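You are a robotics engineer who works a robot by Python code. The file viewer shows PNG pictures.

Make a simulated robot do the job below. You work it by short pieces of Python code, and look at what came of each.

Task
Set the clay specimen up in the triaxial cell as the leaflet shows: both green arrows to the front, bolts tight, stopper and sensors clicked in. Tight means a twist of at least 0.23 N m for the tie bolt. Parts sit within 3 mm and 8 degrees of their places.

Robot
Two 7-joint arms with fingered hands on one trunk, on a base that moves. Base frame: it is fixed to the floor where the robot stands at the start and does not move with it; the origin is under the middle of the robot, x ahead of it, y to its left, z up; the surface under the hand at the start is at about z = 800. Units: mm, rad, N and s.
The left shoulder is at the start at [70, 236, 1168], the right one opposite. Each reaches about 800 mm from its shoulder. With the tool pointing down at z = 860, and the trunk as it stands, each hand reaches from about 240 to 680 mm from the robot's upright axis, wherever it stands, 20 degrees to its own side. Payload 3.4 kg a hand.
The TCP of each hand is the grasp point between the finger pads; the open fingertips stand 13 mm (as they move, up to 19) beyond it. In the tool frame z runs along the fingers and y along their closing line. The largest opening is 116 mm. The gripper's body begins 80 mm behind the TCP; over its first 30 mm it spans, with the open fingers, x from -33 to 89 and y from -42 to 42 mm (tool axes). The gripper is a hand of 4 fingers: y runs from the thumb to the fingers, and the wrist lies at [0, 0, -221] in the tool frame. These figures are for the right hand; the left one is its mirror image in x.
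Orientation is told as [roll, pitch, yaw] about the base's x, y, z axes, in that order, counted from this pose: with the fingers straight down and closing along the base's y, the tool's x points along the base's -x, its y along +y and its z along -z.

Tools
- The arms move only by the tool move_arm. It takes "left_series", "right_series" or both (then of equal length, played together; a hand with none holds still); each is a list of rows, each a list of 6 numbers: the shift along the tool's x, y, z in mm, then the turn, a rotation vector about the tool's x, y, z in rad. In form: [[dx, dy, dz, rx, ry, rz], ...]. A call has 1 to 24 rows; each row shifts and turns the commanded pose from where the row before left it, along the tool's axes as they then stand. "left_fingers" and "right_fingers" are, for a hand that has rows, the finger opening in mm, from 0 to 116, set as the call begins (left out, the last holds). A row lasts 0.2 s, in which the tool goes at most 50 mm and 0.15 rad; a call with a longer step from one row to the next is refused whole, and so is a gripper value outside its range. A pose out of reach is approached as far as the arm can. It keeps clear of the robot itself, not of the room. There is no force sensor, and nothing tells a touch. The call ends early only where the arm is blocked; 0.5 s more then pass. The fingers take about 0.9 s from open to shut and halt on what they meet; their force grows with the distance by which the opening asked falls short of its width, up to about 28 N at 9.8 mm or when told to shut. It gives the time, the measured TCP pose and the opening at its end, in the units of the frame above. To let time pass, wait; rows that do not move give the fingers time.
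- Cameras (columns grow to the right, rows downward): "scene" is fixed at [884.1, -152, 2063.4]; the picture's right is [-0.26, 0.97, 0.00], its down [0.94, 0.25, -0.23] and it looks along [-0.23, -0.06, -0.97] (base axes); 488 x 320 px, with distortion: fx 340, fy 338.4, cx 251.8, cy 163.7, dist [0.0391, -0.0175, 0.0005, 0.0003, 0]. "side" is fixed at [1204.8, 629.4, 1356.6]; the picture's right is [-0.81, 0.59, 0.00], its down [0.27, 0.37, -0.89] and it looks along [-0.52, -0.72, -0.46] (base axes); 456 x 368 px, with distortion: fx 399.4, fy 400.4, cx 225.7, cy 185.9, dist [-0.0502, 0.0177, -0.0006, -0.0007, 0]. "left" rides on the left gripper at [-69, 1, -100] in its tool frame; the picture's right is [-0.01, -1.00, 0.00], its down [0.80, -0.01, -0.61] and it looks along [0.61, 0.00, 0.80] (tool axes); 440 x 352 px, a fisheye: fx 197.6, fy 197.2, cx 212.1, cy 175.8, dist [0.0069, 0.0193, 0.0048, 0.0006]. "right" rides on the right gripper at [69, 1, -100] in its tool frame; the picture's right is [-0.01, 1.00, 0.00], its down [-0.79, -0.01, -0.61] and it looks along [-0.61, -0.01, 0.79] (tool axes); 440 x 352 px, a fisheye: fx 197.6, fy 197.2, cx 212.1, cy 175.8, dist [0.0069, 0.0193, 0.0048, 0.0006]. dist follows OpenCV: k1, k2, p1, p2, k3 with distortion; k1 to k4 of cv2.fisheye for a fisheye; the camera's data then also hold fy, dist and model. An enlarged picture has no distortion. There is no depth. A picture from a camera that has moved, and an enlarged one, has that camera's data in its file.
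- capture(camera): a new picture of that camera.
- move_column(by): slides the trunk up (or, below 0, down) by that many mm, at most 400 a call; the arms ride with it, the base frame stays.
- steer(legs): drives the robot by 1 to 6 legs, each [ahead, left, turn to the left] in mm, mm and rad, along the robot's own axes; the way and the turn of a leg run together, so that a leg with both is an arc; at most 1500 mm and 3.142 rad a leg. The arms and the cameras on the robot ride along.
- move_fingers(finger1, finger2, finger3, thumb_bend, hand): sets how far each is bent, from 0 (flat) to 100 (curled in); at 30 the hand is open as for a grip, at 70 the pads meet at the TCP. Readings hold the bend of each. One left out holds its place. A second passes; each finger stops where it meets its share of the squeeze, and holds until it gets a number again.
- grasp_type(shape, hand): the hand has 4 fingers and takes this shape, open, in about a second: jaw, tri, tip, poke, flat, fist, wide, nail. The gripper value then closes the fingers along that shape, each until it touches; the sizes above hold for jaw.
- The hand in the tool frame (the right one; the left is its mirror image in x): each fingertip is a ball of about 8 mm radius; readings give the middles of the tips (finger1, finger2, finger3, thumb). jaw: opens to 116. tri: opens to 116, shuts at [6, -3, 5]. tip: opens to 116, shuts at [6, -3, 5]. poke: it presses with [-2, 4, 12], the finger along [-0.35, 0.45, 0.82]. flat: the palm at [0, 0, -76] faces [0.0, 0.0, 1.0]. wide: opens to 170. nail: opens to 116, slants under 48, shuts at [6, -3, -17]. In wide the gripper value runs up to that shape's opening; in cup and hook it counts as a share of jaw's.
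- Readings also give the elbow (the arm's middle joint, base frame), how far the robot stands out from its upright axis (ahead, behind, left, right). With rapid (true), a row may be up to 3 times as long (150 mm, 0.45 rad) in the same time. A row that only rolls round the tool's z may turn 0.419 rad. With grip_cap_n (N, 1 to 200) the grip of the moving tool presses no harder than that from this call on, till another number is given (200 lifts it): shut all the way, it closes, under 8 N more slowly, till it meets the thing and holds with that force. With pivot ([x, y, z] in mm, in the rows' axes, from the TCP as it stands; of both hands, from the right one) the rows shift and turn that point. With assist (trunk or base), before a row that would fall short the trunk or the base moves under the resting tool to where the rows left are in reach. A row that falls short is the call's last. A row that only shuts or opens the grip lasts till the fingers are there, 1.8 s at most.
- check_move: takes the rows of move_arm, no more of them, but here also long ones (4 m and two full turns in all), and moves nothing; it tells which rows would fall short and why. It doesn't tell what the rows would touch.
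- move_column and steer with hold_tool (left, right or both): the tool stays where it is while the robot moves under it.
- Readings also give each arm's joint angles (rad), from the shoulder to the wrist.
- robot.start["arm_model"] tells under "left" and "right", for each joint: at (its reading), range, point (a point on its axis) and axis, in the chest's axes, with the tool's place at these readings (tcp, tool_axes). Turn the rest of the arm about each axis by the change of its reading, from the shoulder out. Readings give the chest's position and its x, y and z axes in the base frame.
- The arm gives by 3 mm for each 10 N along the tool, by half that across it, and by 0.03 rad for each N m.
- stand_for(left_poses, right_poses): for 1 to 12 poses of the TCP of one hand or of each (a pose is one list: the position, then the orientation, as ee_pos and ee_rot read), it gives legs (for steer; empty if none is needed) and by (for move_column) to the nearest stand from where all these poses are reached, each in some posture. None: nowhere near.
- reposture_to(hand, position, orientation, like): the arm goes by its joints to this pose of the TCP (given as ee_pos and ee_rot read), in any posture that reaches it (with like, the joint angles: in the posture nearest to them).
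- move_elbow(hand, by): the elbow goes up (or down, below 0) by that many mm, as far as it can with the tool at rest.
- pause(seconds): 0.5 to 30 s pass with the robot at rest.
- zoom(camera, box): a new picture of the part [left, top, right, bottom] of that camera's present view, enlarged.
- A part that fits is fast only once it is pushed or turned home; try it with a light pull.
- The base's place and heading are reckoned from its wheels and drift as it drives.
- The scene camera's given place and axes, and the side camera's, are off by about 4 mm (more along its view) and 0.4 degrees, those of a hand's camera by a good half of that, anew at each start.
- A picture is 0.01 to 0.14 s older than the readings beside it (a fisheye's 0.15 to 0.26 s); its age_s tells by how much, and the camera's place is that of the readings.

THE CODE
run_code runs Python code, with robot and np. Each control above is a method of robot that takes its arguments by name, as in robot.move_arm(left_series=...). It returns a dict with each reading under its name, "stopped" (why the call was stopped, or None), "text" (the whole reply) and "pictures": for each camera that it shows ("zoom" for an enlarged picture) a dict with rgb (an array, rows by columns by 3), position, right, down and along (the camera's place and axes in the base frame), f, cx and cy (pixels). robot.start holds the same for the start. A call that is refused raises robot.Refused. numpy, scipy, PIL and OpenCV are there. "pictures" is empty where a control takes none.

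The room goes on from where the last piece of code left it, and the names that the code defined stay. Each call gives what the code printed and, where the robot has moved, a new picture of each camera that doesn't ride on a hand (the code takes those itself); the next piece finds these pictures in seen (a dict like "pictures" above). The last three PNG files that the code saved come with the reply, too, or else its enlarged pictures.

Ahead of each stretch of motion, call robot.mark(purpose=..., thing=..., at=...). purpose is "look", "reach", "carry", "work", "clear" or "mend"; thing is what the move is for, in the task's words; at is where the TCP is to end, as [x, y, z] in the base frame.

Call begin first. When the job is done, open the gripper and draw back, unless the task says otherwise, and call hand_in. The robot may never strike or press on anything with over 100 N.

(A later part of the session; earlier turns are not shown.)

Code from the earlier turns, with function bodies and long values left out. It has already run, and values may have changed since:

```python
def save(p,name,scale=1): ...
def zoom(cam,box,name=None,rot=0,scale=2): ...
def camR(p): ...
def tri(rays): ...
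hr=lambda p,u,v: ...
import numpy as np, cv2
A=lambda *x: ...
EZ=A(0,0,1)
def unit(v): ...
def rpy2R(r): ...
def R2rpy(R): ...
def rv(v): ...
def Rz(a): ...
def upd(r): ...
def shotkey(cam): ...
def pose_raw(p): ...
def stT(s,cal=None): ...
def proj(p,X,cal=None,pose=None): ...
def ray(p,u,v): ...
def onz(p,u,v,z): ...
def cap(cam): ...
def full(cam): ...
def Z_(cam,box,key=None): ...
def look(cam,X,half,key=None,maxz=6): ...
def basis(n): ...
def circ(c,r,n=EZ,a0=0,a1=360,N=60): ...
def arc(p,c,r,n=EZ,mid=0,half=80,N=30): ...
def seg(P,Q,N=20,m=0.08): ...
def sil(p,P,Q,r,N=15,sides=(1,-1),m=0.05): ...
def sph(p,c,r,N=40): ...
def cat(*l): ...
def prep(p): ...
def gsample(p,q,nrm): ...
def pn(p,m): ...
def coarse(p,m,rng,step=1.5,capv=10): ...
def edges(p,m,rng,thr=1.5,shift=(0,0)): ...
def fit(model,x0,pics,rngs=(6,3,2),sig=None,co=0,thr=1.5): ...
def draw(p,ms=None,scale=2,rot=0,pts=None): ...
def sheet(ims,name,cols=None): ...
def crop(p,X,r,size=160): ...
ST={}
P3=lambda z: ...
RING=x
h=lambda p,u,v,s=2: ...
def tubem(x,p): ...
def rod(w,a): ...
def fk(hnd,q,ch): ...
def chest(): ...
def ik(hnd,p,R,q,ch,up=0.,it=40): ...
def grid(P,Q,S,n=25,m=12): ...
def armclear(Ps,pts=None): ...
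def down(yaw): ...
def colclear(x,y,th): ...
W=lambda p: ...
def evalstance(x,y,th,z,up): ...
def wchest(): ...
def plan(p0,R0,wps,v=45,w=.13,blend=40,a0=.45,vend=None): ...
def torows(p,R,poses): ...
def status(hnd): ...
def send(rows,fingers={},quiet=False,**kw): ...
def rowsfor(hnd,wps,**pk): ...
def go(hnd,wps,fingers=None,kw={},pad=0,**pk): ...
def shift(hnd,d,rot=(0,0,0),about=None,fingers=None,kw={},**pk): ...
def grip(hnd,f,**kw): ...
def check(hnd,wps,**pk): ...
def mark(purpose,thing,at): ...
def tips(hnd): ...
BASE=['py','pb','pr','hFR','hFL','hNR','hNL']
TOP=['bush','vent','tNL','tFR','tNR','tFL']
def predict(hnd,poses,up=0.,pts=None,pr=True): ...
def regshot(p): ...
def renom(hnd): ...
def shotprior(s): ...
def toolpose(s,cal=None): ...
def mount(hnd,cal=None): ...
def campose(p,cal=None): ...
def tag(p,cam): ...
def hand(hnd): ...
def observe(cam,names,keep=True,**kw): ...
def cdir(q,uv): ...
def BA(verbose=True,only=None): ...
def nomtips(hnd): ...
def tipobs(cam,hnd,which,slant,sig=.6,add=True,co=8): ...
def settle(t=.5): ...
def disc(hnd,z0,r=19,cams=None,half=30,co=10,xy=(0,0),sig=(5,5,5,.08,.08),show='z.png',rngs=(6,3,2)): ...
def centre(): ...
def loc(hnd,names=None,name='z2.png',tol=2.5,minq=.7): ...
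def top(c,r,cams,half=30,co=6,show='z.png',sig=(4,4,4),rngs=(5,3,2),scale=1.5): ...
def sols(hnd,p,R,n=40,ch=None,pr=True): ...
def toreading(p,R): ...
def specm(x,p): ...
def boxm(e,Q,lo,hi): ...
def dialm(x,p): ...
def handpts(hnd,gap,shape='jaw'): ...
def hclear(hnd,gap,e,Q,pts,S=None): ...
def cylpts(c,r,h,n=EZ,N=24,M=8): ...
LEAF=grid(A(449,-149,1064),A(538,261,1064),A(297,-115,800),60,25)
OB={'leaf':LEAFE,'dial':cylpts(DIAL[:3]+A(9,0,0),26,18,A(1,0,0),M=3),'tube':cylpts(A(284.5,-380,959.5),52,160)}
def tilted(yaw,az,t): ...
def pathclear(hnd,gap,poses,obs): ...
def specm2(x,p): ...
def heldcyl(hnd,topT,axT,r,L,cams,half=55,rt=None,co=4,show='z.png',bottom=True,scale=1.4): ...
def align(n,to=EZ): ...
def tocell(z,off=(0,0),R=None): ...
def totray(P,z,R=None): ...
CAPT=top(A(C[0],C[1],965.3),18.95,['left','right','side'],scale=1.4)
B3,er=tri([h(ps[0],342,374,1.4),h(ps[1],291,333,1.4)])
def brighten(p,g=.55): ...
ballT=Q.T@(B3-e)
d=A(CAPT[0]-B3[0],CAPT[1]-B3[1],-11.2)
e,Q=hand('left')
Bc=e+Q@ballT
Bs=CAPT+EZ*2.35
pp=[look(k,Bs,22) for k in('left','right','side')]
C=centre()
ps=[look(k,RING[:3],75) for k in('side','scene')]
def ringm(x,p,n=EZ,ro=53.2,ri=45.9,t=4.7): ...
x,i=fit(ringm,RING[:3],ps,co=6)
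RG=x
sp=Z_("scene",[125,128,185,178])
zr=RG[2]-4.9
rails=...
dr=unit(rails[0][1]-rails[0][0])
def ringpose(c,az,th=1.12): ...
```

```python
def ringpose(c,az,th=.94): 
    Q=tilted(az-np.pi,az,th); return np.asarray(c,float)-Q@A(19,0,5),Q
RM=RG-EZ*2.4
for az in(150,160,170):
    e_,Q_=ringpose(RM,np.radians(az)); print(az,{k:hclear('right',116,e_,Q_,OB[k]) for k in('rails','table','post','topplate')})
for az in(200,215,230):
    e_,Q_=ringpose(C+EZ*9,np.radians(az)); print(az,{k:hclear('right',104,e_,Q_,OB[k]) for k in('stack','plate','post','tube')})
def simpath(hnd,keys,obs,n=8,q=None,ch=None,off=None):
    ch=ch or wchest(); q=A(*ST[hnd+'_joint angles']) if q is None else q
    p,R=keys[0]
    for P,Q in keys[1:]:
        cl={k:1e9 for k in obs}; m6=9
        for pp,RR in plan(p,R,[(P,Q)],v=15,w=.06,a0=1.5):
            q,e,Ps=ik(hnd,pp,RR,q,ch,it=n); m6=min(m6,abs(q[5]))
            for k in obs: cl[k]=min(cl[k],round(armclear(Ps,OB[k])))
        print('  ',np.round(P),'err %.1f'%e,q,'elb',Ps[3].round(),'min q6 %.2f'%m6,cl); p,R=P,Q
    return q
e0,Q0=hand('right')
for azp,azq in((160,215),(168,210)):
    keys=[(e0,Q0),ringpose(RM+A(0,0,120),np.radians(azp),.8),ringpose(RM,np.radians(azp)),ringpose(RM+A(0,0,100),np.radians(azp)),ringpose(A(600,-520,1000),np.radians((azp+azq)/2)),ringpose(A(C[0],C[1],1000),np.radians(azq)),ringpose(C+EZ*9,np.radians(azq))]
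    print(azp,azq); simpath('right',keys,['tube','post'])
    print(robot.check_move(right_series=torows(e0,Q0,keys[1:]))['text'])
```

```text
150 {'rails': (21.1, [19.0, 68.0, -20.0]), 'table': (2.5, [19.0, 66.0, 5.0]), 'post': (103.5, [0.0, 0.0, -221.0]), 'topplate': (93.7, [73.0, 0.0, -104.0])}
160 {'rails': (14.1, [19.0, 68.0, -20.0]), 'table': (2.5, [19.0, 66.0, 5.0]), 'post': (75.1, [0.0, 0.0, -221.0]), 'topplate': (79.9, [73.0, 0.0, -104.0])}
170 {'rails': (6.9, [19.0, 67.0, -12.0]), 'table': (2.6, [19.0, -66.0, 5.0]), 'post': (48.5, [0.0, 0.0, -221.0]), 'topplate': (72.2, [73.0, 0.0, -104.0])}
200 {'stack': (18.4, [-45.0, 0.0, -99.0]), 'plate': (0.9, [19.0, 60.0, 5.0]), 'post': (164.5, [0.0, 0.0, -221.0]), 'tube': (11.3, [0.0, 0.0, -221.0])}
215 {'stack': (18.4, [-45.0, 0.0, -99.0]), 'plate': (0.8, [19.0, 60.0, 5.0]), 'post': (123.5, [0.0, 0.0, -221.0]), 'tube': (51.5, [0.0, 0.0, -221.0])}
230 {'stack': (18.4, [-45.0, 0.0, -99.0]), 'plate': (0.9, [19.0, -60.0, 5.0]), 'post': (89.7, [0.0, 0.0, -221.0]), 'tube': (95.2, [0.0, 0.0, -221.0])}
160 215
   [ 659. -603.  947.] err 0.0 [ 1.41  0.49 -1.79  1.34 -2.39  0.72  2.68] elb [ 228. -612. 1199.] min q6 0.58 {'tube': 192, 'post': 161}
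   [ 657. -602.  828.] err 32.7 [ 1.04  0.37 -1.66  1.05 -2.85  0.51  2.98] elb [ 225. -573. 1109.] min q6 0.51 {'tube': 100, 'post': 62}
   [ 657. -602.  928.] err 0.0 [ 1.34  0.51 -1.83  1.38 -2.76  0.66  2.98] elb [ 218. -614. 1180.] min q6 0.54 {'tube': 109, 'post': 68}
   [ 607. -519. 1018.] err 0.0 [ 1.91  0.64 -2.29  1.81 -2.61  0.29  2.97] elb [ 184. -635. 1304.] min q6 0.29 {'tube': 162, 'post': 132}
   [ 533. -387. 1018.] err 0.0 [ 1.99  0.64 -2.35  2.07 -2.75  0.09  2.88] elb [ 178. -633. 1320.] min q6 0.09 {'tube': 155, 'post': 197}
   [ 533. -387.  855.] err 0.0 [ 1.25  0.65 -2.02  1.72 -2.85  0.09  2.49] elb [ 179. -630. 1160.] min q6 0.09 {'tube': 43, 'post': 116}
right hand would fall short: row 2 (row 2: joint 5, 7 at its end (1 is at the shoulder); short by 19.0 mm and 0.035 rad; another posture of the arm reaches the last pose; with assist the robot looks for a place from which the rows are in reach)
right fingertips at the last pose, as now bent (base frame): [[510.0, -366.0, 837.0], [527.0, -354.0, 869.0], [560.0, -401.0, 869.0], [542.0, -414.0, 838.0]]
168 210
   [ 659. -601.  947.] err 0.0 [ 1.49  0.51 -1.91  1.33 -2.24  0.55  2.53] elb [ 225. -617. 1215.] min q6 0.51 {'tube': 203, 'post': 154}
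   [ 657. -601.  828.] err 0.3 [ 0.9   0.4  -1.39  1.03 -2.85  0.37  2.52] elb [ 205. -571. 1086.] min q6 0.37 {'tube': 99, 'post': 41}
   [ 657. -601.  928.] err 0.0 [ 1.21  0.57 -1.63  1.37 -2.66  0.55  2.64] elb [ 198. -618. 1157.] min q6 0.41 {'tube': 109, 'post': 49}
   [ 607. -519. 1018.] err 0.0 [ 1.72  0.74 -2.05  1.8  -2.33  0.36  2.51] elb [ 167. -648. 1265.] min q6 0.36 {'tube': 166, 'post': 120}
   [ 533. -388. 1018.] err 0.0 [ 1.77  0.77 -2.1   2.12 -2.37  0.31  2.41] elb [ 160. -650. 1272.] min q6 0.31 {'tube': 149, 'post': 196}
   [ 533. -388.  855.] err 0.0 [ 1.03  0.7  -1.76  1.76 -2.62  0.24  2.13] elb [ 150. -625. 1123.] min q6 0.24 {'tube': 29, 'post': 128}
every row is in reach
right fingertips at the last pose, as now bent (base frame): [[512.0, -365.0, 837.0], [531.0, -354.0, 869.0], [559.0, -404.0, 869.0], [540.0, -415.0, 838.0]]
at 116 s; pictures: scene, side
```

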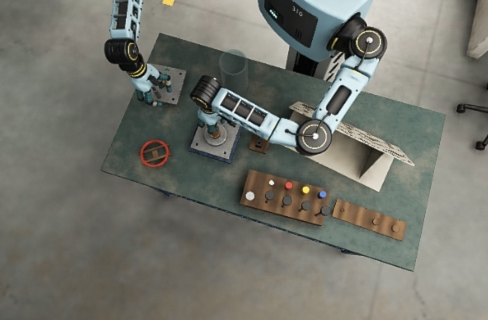

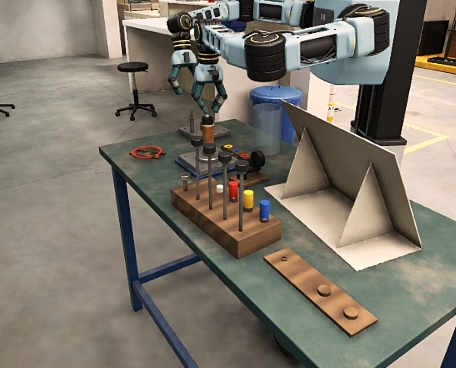

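```python
for th,azp,azq in((.92,168,232),(.92,166,242)):
    keys=[(e0,Q0),ringpose(RM+A(0,0,120),np.radians(azp),.8),ringpose(RM,np.radians(azp),th),ringpose(RM+A(0,0,100),np.radians(azp),th),ringpose(A(600,-520,1000),np.radians((azp+azq)/2),th),ringpose(A(C[0],C[1],1000),np.radians(azq),th),ringpose(C+EZ*90,np.radians(azq),th),ringpose(C+EZ*9,np.radians(azq),th)]
    print(azp,azq); simpath('right',keys,['tube','post'])
    print(robot.check_move(right_series=torows(e0,Q0,keys[1:]))['text'][:200])
    print({k:hclear('right',104,*keys[-1],OB[k]) for k in('stack','plate','post','tube')})
OB['LEAF']=LEAF
el,Ql=hand('left')
for yaw in(1.2,.3):
    keys=[(el,Ql),(A(590,-230,1030),down(1.2)),(A(400,-340,1060),down(yaw)),(A(284.5,-380,1000),down(yaw)),(A(284.5,-380,945),down(yaw)),(A(300,-380,1140),down(yaw)),(A(527,-391,1140),down(yaw)),(A(527,-391,975),down(yaw))]
    print('left tube',yaw); simpath('left',keys,['LEAF']); print(robot.check_move(left_series=torows(el,Ql,keys[1:]))['text'][:300])
```

```text
168 232
   [ 659. -601.  947.] err 0.0 [ 1.49  0.51 -1.91  1.33 -2.24  0.55  2.53] elb [ 225. -617. 1215.] min q6 0.51 {'tube': 203, 'post': 154}
   [ 657. -601.  828.] err 0.0 [ 0.98  0.4  -1.53  1.03 -2.82  0.37  2.62] elb [ 213. -577. 1100.] min q6 0.37 {'tube': 108, 'post': 44}
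   [ 657. -601.  928.] err 0.0 [ 1.28  0.56 -1.72  1.36 -2.61  0.53  2.67] elb [ 205. -619. 1170.] min q6 0.40 {'tube': 116, 'post': 52}
   [ 607. -517. 1018.] err 0.0 [ 2.06  0.5  -2.54  1.69 -2.08 -0.09  2.47] elb [ 204. -613. 1340.] min q6 0.00 {'tube': 173, 'post': 121}
   [ 532. -385. 1018.] err 0.0 [ 2.12  0.44 -2.56  1.87 -2.54 -0.36  2.64] elb [ 210. -600. 1358.] min q6 0.12 {'tube': 185, 'post': 188}
   [ 532. -385.  936.] err 0.0 [ 1.84  0.44 -2.5   1.74 -2.51 -0.31  2.44] elb [ 230. -611. 1290.] min q6 0.31 {'tube': 127, 'post': 136}
   [ 532. -385.  855.] err 0.0 [ 1.57  0.39 -2.45  1.53 -2.47 -0.34  2.27] elb [ 244. -603. 1223.] min q6 0.31 {'tube': 93, 'post': 82}
every row is in reach
right fingertips at the last pose, as now bent (base frame): [[503.0, -372.0, 837.0], [517.0, -354.0, 868.0], [563.0, -390.0, 868.0], [548.0, -408.0, 838.0]]
{'stack': (16.1, [-45.0, 0.0, -99.0]), 'plate': (1.0, [19.0, -60.0, 5.0]), 'post': (89.9, [0.0, 0.0, -221.0]), 'tube': (101.3, [0.0, 0.0, -221.0])}
166 242
   [ 659. -602.  947.] err 0.0 [ 1.49  0.5  -1.9   1.33 -2.28  0.59  2.59] elb [ 226. -616. 1214.] min q6 0.53 {'tube': 200, 'post': 156}
   [ 657. -601.  828.] err 2.4 [ 0.96  0.4  -1.49  1.03 -2.85  0.41  2.65] elb [ 212. -574. 1096.] min q6 0.41 {'tube': 103, 'post': 48}
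   [ 657. -601.  928.] err 0.0 [ 1.22  0.56 -1.63  1.36 -2.65  0.59  2.65] elb [ 203. -617. 1158.] min q6 0.44 {'tube': 111, 'post': 55}
   [ 607. -517. 1018.] err 3.9 [ 2.06  0.49 -2.56  1.65 -2.38 -0.18  2.74] elb [ 206. -611. 1340.] min q6 0.06 {'tube': 168, 'post': 122}
   [ 530. -385. 1018.] err 0.0 [ 2.09  0.4  -2.55  1.74 -2.72 -0.57  2.72] elb [ 223. -594. 1351.] min q6 0.21 {'tube': 204, 'post': 186}
   [ 530. -385.  936.] err 0.0 [ 1.83  0.38 -2.51  1.61 -2.72 -0.52  2.58] elb [ 243. -601. 1288.] min q6 0.52 {'tube': 151, 'post': 128}
   [ 530. -385.  855.] err 0.0 [ 1.57  0.32 -2.48  1.39 -2.71 -0.53  2.45] elb [ 257. -592. 1222.] min q6 0.51 {'tube': 117, 'post': 69}
every row is in reach
right fingertips at the last pose, as now bent (base frame): [[501.0, -376.0, 837.0], [511.0, -356.0, 868.0], [562.0, -384.0, 868.0], [551.0, -404.0, 838.0]]
{'stack': (16.2, [-45.0, 0.0, -99.0]), 'plate': (0.8, [19.0, -60.0, 5.0]), 'post': (77.5, [0.0, 0.0, -221.0]), 'tube': (101.6, [19.0, 68.0, -44.0])}
left tube 1.2
   [ 590. -230. 1030.] err 0.0 [ 1.37  0.88 -1.32  2.   -1.65  1.71  1.28] elb [ 584.   72. 1213.] min q6 1.68 {'LEAF': 90}
   [ 400. -340. 1060.] err 0.0 [ 1.48  0.27 -1.38  2.   -1.58  1.76  1.91] elb [ 572.  -95. 1226.] min q6 1.71 {'LEAF': 97}
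   [ 284. -380. 1000.] err 0.0 [ 1.36 -0.11 -1.53  1.86 -1.76  1.69  2.14] elb [ 511. -179. 1189.] min q6 1.69 {'LEAF': 76}
   [ 284. -380.  945.] err 0.0 [ 1.29 -0.1  -1.65  1.83 -1.86  1.59  2.12] elb [ 509. -174. 1167.] min q6 1.59 {'LEAF': 56}
   [ 300. -380. 1140.] err 0.0 [ 1.7  -0.1  -1.29  1.79 -1.39  1.8   2.11] elb [ 515. -178. 1286.] min q6 1.62 {'LEAF': 62}
   [ 527. -391. 1140.] err 0.0 [ 1.69  0.25 -1.36  1.47 -1.47  1.82  1.44] elb [ 568.  -99. 1284.] min q6 1.81 {'LEAF': 140}
   [ 527. -391.  975.] err 0.0 [ 1.28  0.27 -1.38  1.54 -1.85  1.67  1.42] elb [ 565.  -90. 1173.] min q6 1.67 {'LEAF': 70}
every row is in reach
left fingertips at the last pose, as now bent (base frame): [[516.0, -368.0, 971.0], [502.0, -404.0, 972.0], [532.0, -415.0, 971.0], [546.0, -380.0, 971.0]]
left tube 0.3
   [ 590. -230. 1030.] err 0.0 [ 1.37  0.88 -1.32  2.   -1.65  1.71  1.28] elb [ 584.   72. 1213.] min q6 1.68 {'LEAF': 90}
   [ 400. -340. 1060.] err 0.0 [ 1.49  0.27 -1.39  2.   -1.58  1.75  1.01] elb [ 572.  -95. 1227.] min q6 1.71 {'LEAF': 97}
   [ 284. -380. 1000.] err 0.0 [ 1.37 -0.11 -1.53  1.86 -1.75  1.68  1.24] elb [ 512. -179. 1192.] min q6 1.68 {'LEAF': 78}
   [ 284. -380.  945.] err 0.0 [ 1.3  -0.1  -1.66  1.83 -1.85  1.59  1.22] elb [ 509. -174. 1170.] min q6 1.59 {'LEAF': 59}
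   [ 300. -380. 1140.] err 0.0 [ 1.7  -0.1  -1.29  1.79 -1.39  1.8   1.21] elb [ 516. -178. 1287.] min q6 1.61 {'LEAF': 64}
   [ 527. -391. 1140.] err 0.0 [ 1.7   0.25 -1.36  1.48 -1.47  1.82  0.54] elb [ 568.  -99. 1284.] min q6 1.80 {'LEAF': 140}
   [ 527. -391.  975.] err 0.0 [ 1.29  0.27 -1.38  1.54 -1.85  1.67  0.52] elb [ 565.  -89. 1175.] min q6 1.67 {'LEAF': 71}
every row is in reach
left fingertips at the last pose, as now bent (base frame): [[537.0, -371.0, 971.0], [501.0, -382.0, 972.0], [510.0, -413.0, 971.0], [547.0, -402.0, 971.0]]
at 116 s; pictures: scene, side
```

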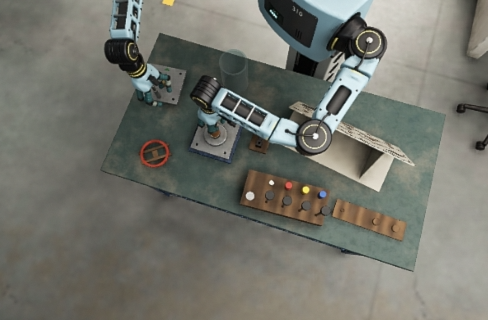

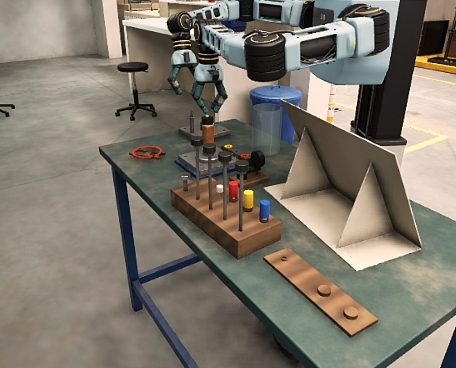

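```python
TH=.93; AZP=np.radians(168)
wl=[(el+A(0,5,30),None),(A(585,-235,1035),down(1.2))]
eP,QP=ringpose(RM,AZP,TH)
wr=[(A(630,-600,960),ringpose(RM,np.radians(175),.72)[1]),(eP+A(0,0,32),QP)]
ps=plan(e0,Q0,wr,v=10,blend=50); print(pathclear('right',116,ps,{k:OB[k] for k in('stack','post','rails','topplate')}))
mark('reach','seal ring',eP)
send({'left':rowsfor('left',wl,v=35,a0=.3),'right':rowsfor('right',wr,blend=50)},{'right':116,'left':116}); settle()
loc('left',name='z2.png',minq=.8)
ps=[look(k,RG,75) for k in('right','side','scene')]
x,i=fit(ringm,RG,ps[:1],co=6,sig=[3,3,3]); print('ring by right cam',x,RG,i)
sheet([draw(p,[ringm(x,p)]+[cat(*[sph(p,t,8) for t in tips('right')])],scale=1.35) for p in ps],'z.png')
```

```text
{'stack': (106.5, [-19.0, 66.0, 5.0]), 'post': (71.5, [0.0, 0.0, -221.0]), 'rails': (32.2, [19.0, 66.0, 5.0]), 'topplate': (81.8, [73.0, 0.0, -104.0])}
left p [ 584.82 -235.2  1034.5 ] rpy [   2.    2. 1203.] gap 115.9 elb [ 586.   69. 1211.] q [ 1.37  0.86 -1.3   2.   -1.64  1.73  1.3 ] leaf 95 chestz 1244.3 t 120.5 
right p [ 658.99 -599.71  860.1 ] rpy [   3. -929. -211.] gap 115.9 elb [ 208. -593. 1121.] q [ 1.07  0.47 -1.6   1.17 -2.8   0.43  2.69] leaf 362 chestz 1244.3 t 120.5 
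('left', 1, (583.4, -235.9, 1034.5)) [-1.89 -0.12 -0.22 -0.14  0.73  1.12] +- [0.96 0.92 0.6  0.25 0.23 0.28]
left p [ 584.64 -234.78 1035.72] rpy [   0.    5. 1203.] gap 115.9 elb [ 586.   69. 1211.] q [ 1.37  0.86 -1.3   2.   -1.64  1.73  1.3 ] leaf 95 chestz 1244.3 t 121.0 
ring by right cam [ 651.37 -599.12  813.47] [ 649.81 -599.39  812.35] {'inl': 0.84, 'med': 0.5, 'sd': array([0.16, 0.13, 0.15])}
at 121 s; pictures: scene, side, z2.png, z.png
```

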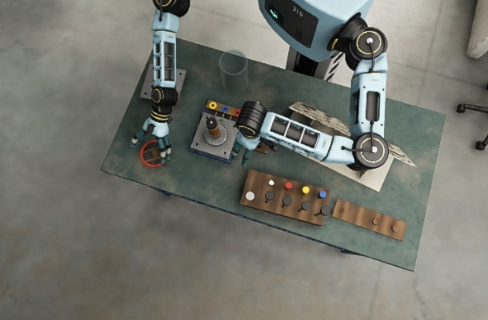

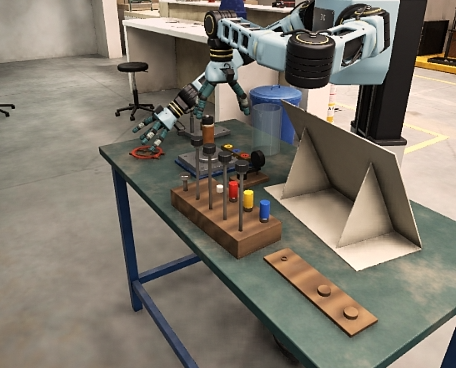

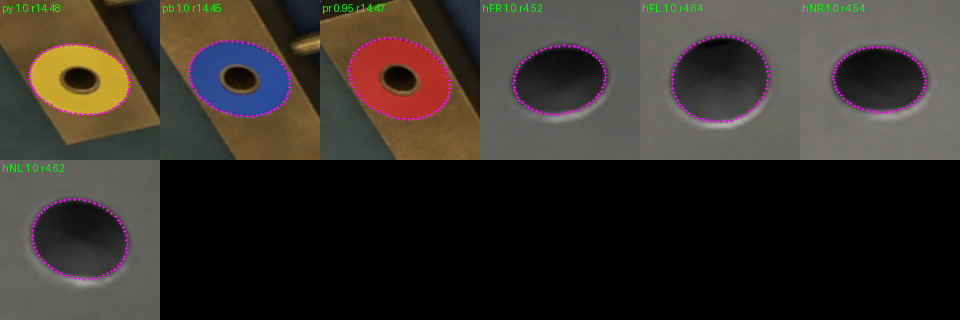

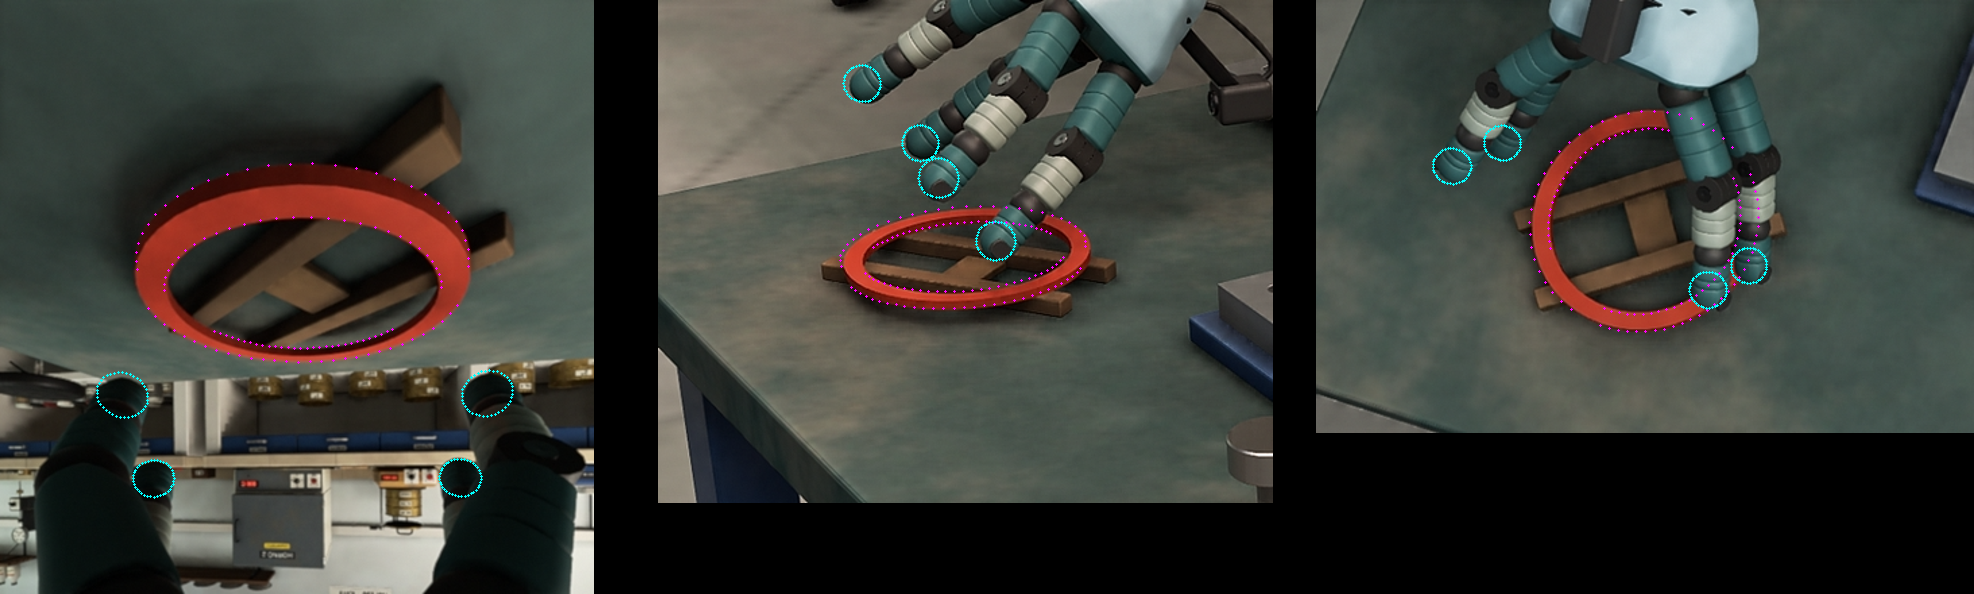

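```python
RM=A(650.7,-599.2,810.6); eP,QP=ringpose(RM,AZP,TH)
wr=[(eP+EZ*12,QP),(eP,QP)]; check('right',wr,v=12)
go('right',wr,v=12); settle()
ps=[look(k,RG,75) for k in('right','side','scene')]
x,i=fit(ringm,RG,ps[:1],co=6,sig=[3,3,3]); e,Q=hand('right'); print('ring by right cam',x,RG,i,'pinch mid - ring mid',e+Q@A(19,0,5)-(x-EZ*2.4))
sheet([draw(p,[ringm(x,p)]+[cat(*[sph(p,t,8) for t in tips('right')])],scale=1.35) for p in ps],'z.png')
T=tips('right'); sheet([draw(brighten(look('right',T[j],20)),[],scale=1.4) for j in(0,3)]+[draw(look('side',T[0],20),[sph(ps[1],T[0],8)],scale=1.4)],'z2.png')
```

```text
5 rows: every row is in reach
right fingertips at the last pose, as now bent (base frame): [[661.0, -534.0, 811.0], [682.0, -539.0, 842.0], [655.0, -668.0, 841.0], [632.0, -663.0, 811.0]]
right p [ 658.39 -598.31  828.  ] rpy [   3. -929. -213.] gap 115.9 elb [ 206. -572. 1090.] q [ 0.93  0.41 -1.42  1.05 -2.84  0.39  2.54] leaf 362 chestz 1244.1 t 123.2 
ring by right cam [ 651.24 -599.05  812.17] [ 649.81 -599.39  812.35] {'inl': 0.81, 'med': 0.35, 'sd': array([0.27, 0.13, 0.12])} pinch mid - ring mid [-0.35  1.76  0.17]
at 124 s; pictures: scene, side, z.png, z2.png
```

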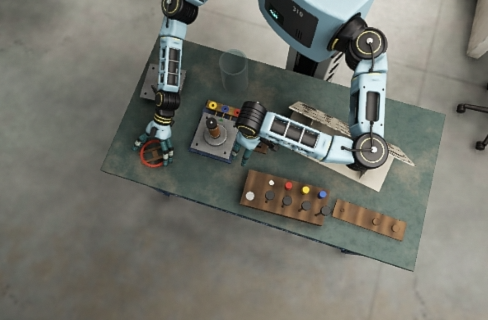

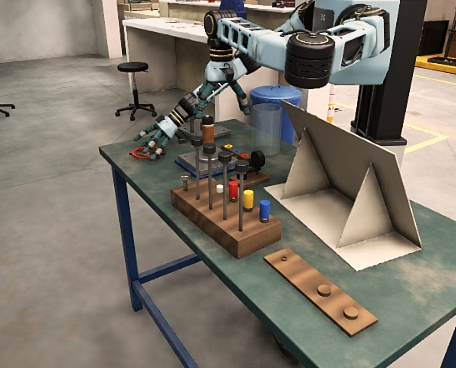

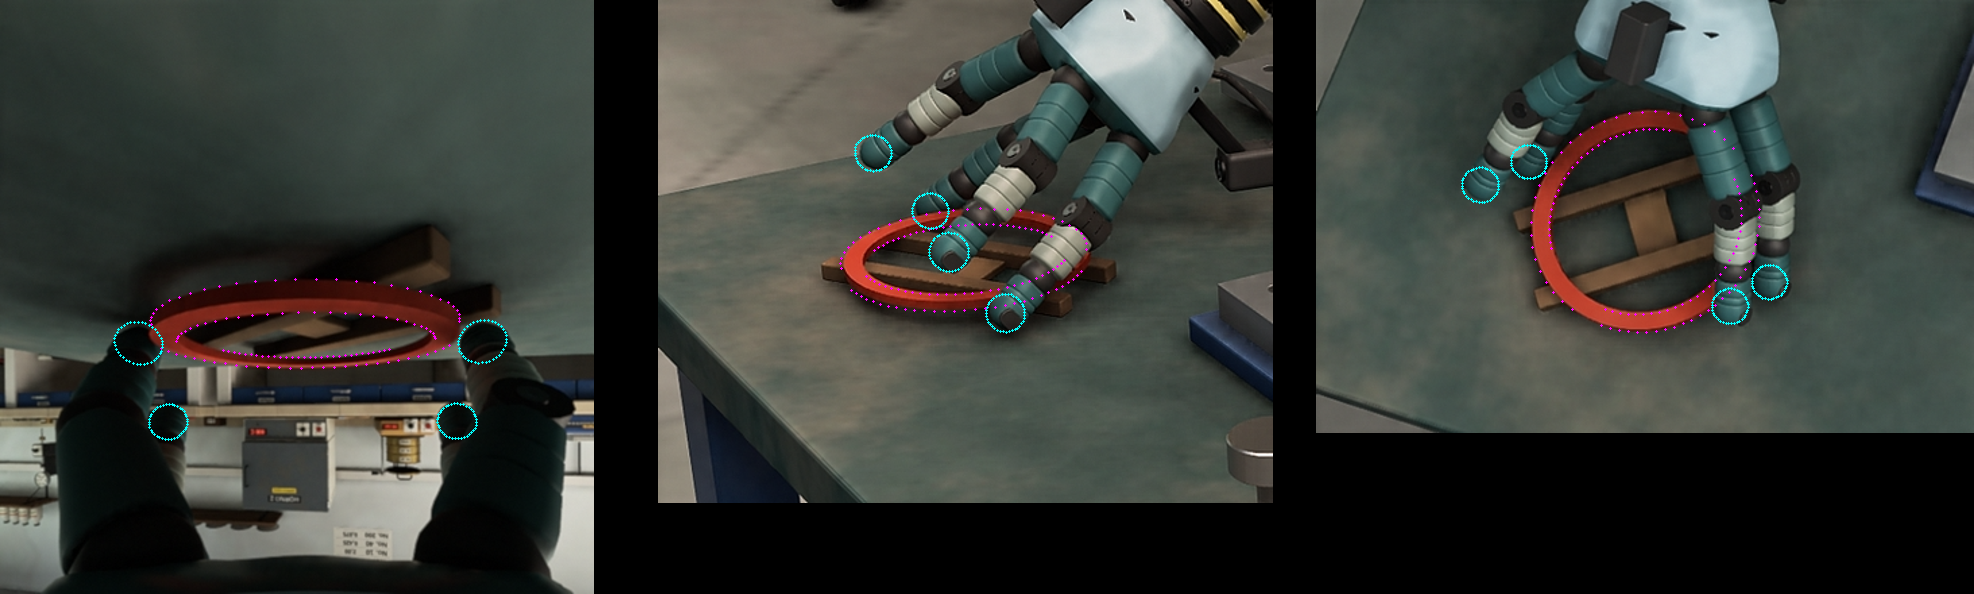

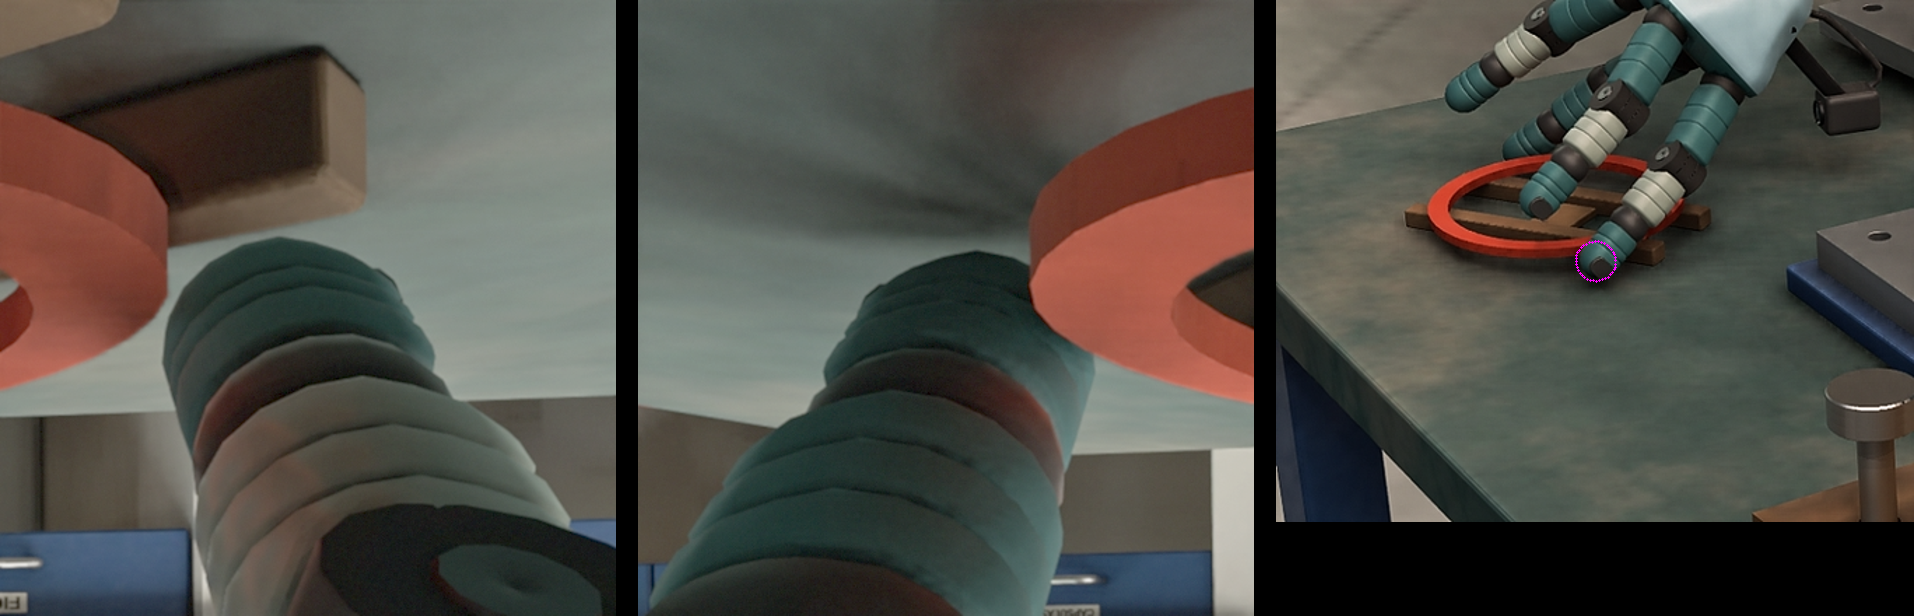

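```python
shift('right',(-.2,-1.7,0),v=3)
grip('right',99,grip_cap_n=8); settle(); print(ST['right_fingertips'],ST['right_finger_gap'])
mark('carry','seal ring',ringpose(C+EZ*9,np.radians(232),TH)[0])
shift('right',(0,0,22),v=8); settle()
def heldring(c,n0,cams,show='z.png',co=6):
    ps=[look(k,c,72) for k in cams]
    x,i=fit(lambda x,p:ringm(x,p,unit(n0+A(x[3],x[4],0))),[*c,0,0],ps,co=co,sig=[4,4,4,.1,.1]); n=unit(n0+A(x[3],x[4],0)); print('ring top',x[:3],'tilt',n[:2]*1e3,i)
    if show: sheet([draw(p,scale=1.35) for p in ps],show)
    return x[:3],n
e,Q=hand('right'); c_,n_=heldring(e+Q@A(19,0,4.5)+EZ*2.2,EZ,['right','side','scene']); print(Q.T@(c_-n_*2.4-e),ST['right_fingertips'])
```

```text
right p [ 656.4  -600.92  828.6 ] rpy [   3. -929. -213.] gap 115.9 elb [ 204. -571. 1087.] q [ 0.91  0.41 -1.39  1.05 -2.82  0.39  2.49] leaf 364 chestz 1244.0 t 124.2 
right p [ 656.4  -600.92  828.4 ] rpy [   3. -929. -211.] gap 98.3 elb [ 204. -571. 1087.] q [ 0.91  0.41 -1.39  1.05 -2.82  0.39  2.49] leaf 364 chestz 1244.0 t 125.6 
[[19.7, 59.4, 5.2], [-19.2, 52.1, 5.6], [-18.2, -52.4, 6.6], [19.2, -59.1, 2.7]] 100.2
right p [ 656.9  -600.92  851.7 ] rpy [   3. -929. -213.] gap 101.0 elb [ 198. -582. 1095.] q [ 0.93  0.46 -1.38  1.14 -2.78  0.45  2.47] leaf 364 chestz 1244.0 t 127.7 
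ring top [ 651.52 -598.94  835.17] tilt [ 3.38 -5.79] {'inl': 0.67, 'med': 0.46, 'sd': array([0.12, 0.12, 0.05, 0.  , 0.  ])}
[18.56  0.7   6.8 ] [[19.0, 59.0, 4.9], [-19.0, 45.2, 6.6], [-19.6, -46.3, 6.8], [18.7, -57.5, 5.5]]
at 128 s; pictures: scene, side, z.png
```

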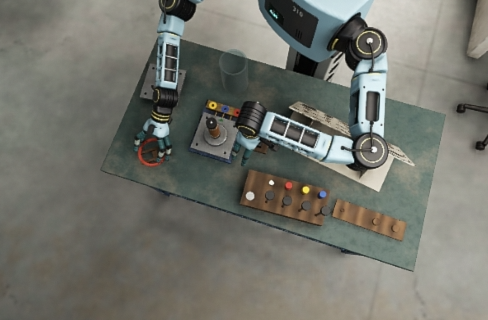

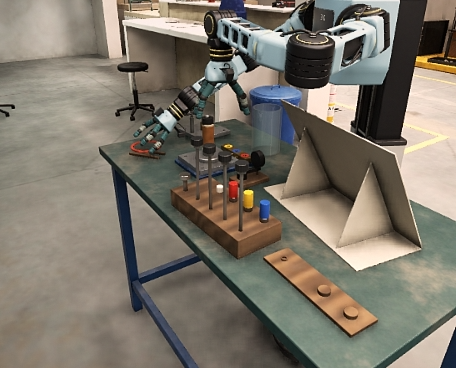

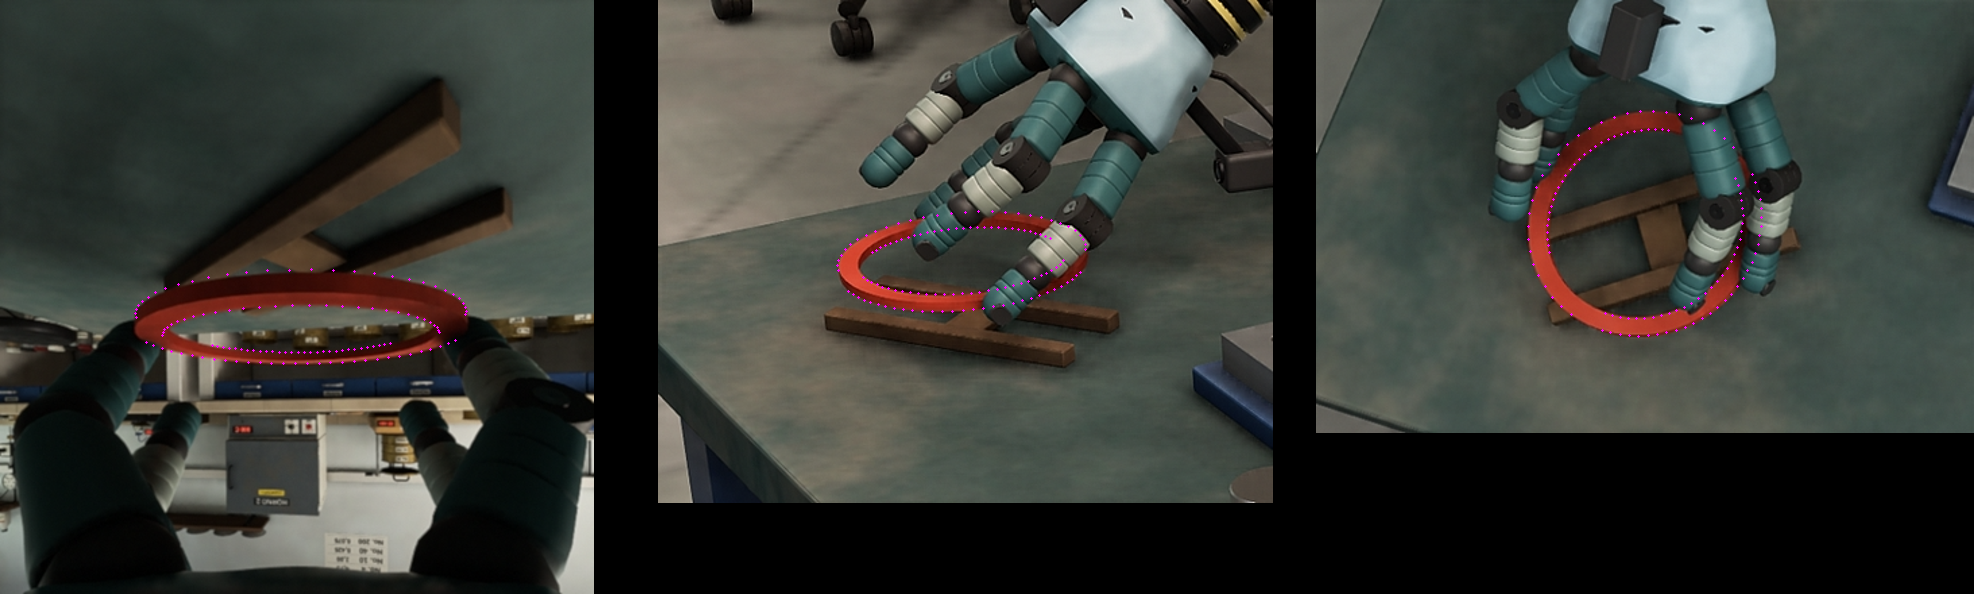

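```python
ringT=Q.T@(c_-e); nT=Q.T@n_; AZQ=np.radians(230)
def rp(c,az):
    Q=tilted(az-np.pi,az,TH); return np.asarray(c,float)-Q@ringT,Q
wr=[rp(c_+A(0,3,90),np.radians(174)),rp(A(612,-530,1008),np.radians(198)),rp(A(C[0],C[1],1005),AZQ)]
ps=plan(e,Q,wr,v=10,blend=60); print(pathclear('right',100,ps,{k:OB[k] for k in('stack','post','tube')}))
print('ring to stack',min(np.linalg.norm(circ(p+R@ringT-EZ*5,50)[0][:,None]-OB['stack'][None],axis=2).min() for p,R in ps))
check('right',wr,v=30,w=.1,blend=60)
go('right',wr,v=30,w=.1,blend=60,a0=.3); settle(); print(ST['right_fingertips'])
loc('left',name=None,minq=.8); loc('right',name='z2.png',minq=.8)
e,Q=hand('right'); c_,n_=heldring(e+Q@ringT,Q@nT,['right','left','scene']); print(Q.T@(c_-e),ringT,c_-C)
```

```text
{'stack': (21.6, [19.0, 58.0, 5.0]), 'post': (68.4, [0.0, 0.0, -221.0]), 'tube': (124.1, [19.0, 68.0, -44.0])}
ring to stack 25.918595935319463
15 rows: every row is in reach
right fingertips at the last pose, as now bent (base frame): [[479.0, -355.0, 1002.0], [506.0, -346.0, 1031.0], [576.0, -405.0, 1031.0], [568.0, -431.0, 1002.0]]
right p [ 530.45 -388.   1020.5 ] rpy [  -5. -930.  875.] gap 100.2 elb [ 140. -648. 1182.] q [ 1.26  0.83 -1.48  1.92 -1.36  0.65  0.99] leaf 324 chestz 1242.5 t 131.8 
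[[19.4, 59.4, 3.5], [-18.7, 47.8, 5.8], [-18.6, -49.6, 5.6], [18.5, -57.1, 4.9]]
('left', 1, (583.1, -236.9, 1035.3)) [-1.56 -0.34  0.65  0.11  0.7   0.62] +- [0.97 0.92 0.6  0.26 0.23 0.28]
left p [ 584.38 -235.57 1035.75] rpy [   0.    4. 1203.] gap 115.9 elb [ 586.   69. 1210.] q [ 1.37  0.86 -1.3   2.   -1.64  1.73  1.3 ] leaf 94 chestz 1242.5 t 132.3 
Traceback (most recent call last):
  File "code74", line 10, in <module>
    loc('left',name=None,minq=.8); loc('right',name='z2.png',minq=.8)
                                   ~~~^^^^^^^^^^^^^^^^^^^^^^^^^^^^^^^
  File "code32", line 4, in loc
    o=observe(hnd,names or BASE,name=name,tol=tol,minq=minq); BA(only=[shotkey(hnd)]); status(hnd); return o
                                                              ~~^^^^^^^^^^^^^^^^^^^^^
ValueError: need at least one array to concatenate
at 132 s; pictures: scene, side, z2.png
```

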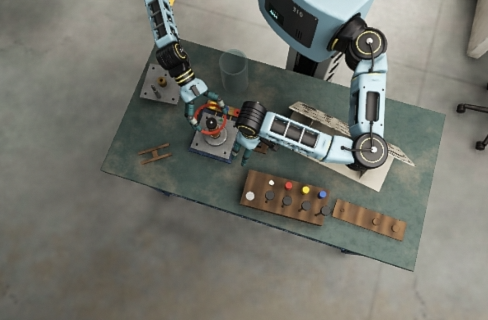

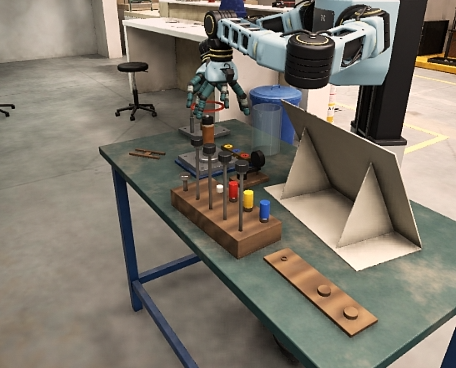

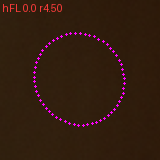

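```python
def loc(hnd,names=None,name='z2.png',tol=2.5,minq=.8):
    o=observe(hnd,names or BASE,name=name,tol=tol,minq=minq)
    if o: BA(only=[shotkey(hnd)],verbose=False)
    print(hnd,'located by',list(o)); status(hnd); return o
e,Q=hand('right'); c_,n_=heldring(e+Q@ringT,Q@nT,['right','left','scene']); print(Q.T@(c_-e),ringT,c_-C)
q=A(*ST['right_joint angles']); simpath('right',[(e,Q),(e-EZ*80,Q),(e-EZ*165,Q)],['tube','post'])
```

```text
ring top [ 527.14 -390.79 1004.58] tilt [6.34 9.37] {'inl': 0.61, 'med': 0.54, 'sd': array([0.07, 0.08, 0.05, 0.  , 0.  ])}
[15.49  0.72  5.79] [16.63  0.7   5.37] [  0.18   0.54 176.82]
   [ 531. -388.  940.] err 0.0 [ 1.1   0.78 -1.52  1.78 -1.35  0.56  0.79] elb [ 142. -636. 1146.] min q6 0.56 {'tube': 123, 'post': 139}
   [ 531. -388.  855.] err 0.0 [ 0.91  0.68 -1.5   1.56 -1.26  0.5   0.51] elb [ 148. -612. 1103.] min q6 0.50 {'tube': 79, 'post': 82}
at 132 s; pictures: z.png
```

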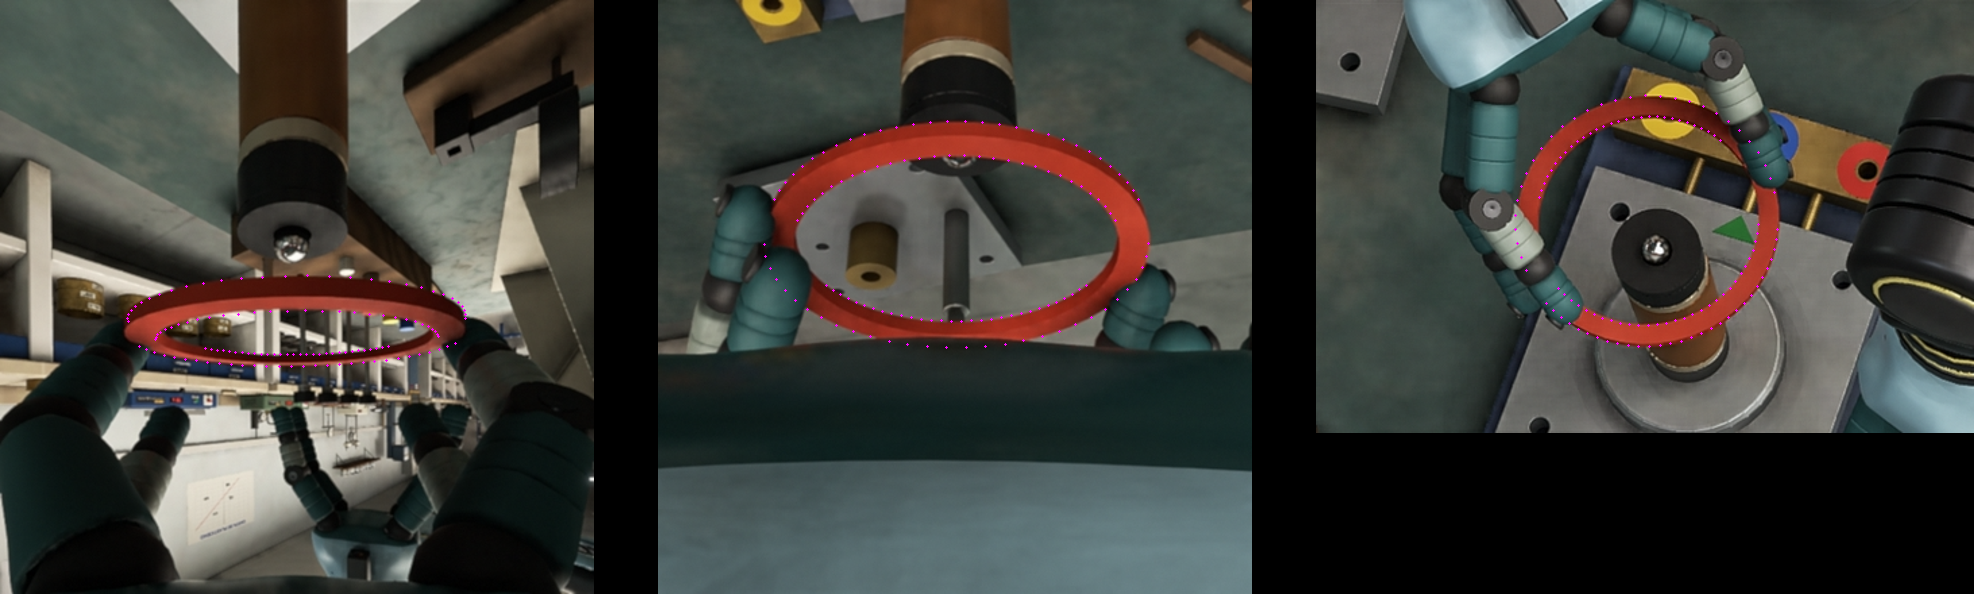

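```python
ringT=Q.T@(c_-e); nT=Q.T@n_
d=A(C[0],C[1],853)-c_; Rr=rv(align(n_)); e1=c_+Rr@(e-c_)+d
check('right',[(e1,Rr@Q)],v=22)
go('right',[(e1,Rr@Q)],v=22,a0=.35); settle(); print(ST['right_fingertips'])
loc('left',name=None)
e,Q=hand('right'); c_,n_=heldring(e+Q@ringT,Q@nT,['left','scene','side']); print(Q.T@(c_-e),ringT,c_-C)
p=look('right',A(C[0],C[1],870),90); sheet([draw(p,[ringm(c_,p,n_),circ(C,44.7)],scale=2),draw(look('side',A(C[0],C[1],930),100),[],scale=2)],'z2.png')
```

```text
9 rows: every row is in reach
right fingertips at the last pose, as now bent (base frame): [[479.0, -356.0, 851.0], [502.0, -345.0, 880.0], [577.0, -408.0, 881.0], [568.0, -431.0, 850.0]]
right p [ 531.84 -387.49  867.5 ] rpy [  -1. -937.  870.] gap 98.2 elb [ 146. -616. 1108.] q [ 0.93  0.69 -1.5   1.61 -1.29  0.51  0.56] leaf 321 chestz 1242.5 t 134.7 
[[19.4, 60.4, 3.8], [-19.0, 54.8, 4.0], [-19.2, -56.8, 4.8], [18.5, -58.9, 4.1]]
left located by ['pb', 'pr', 'hFL', 'hNR', 'hNL']
left p [ 584.64 -235.98 1035.51] rpy [   2.    3. 1203.] gap 115.9 elb [ 586.   69. 1210.] q [ 1.37  0.86 -1.3   2.   -1.64  1.73  1.3 ] leaf 94 chestz 1242.5 t 135.2 
ring top [ 527.61 -391.21  851.93] tilt [18.88 24.68] {'inl': 0.54, 'med': 0.47, 'sd': array([0.09, 0.11, 0.1 , 0.  , 0.  ])}
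[16.17  0.87  4.78] [15.49  0.72  5.79] [ 0.66  0.12 24.16]
at 135 s; pictures: scene, side, z.png, z2.png
```

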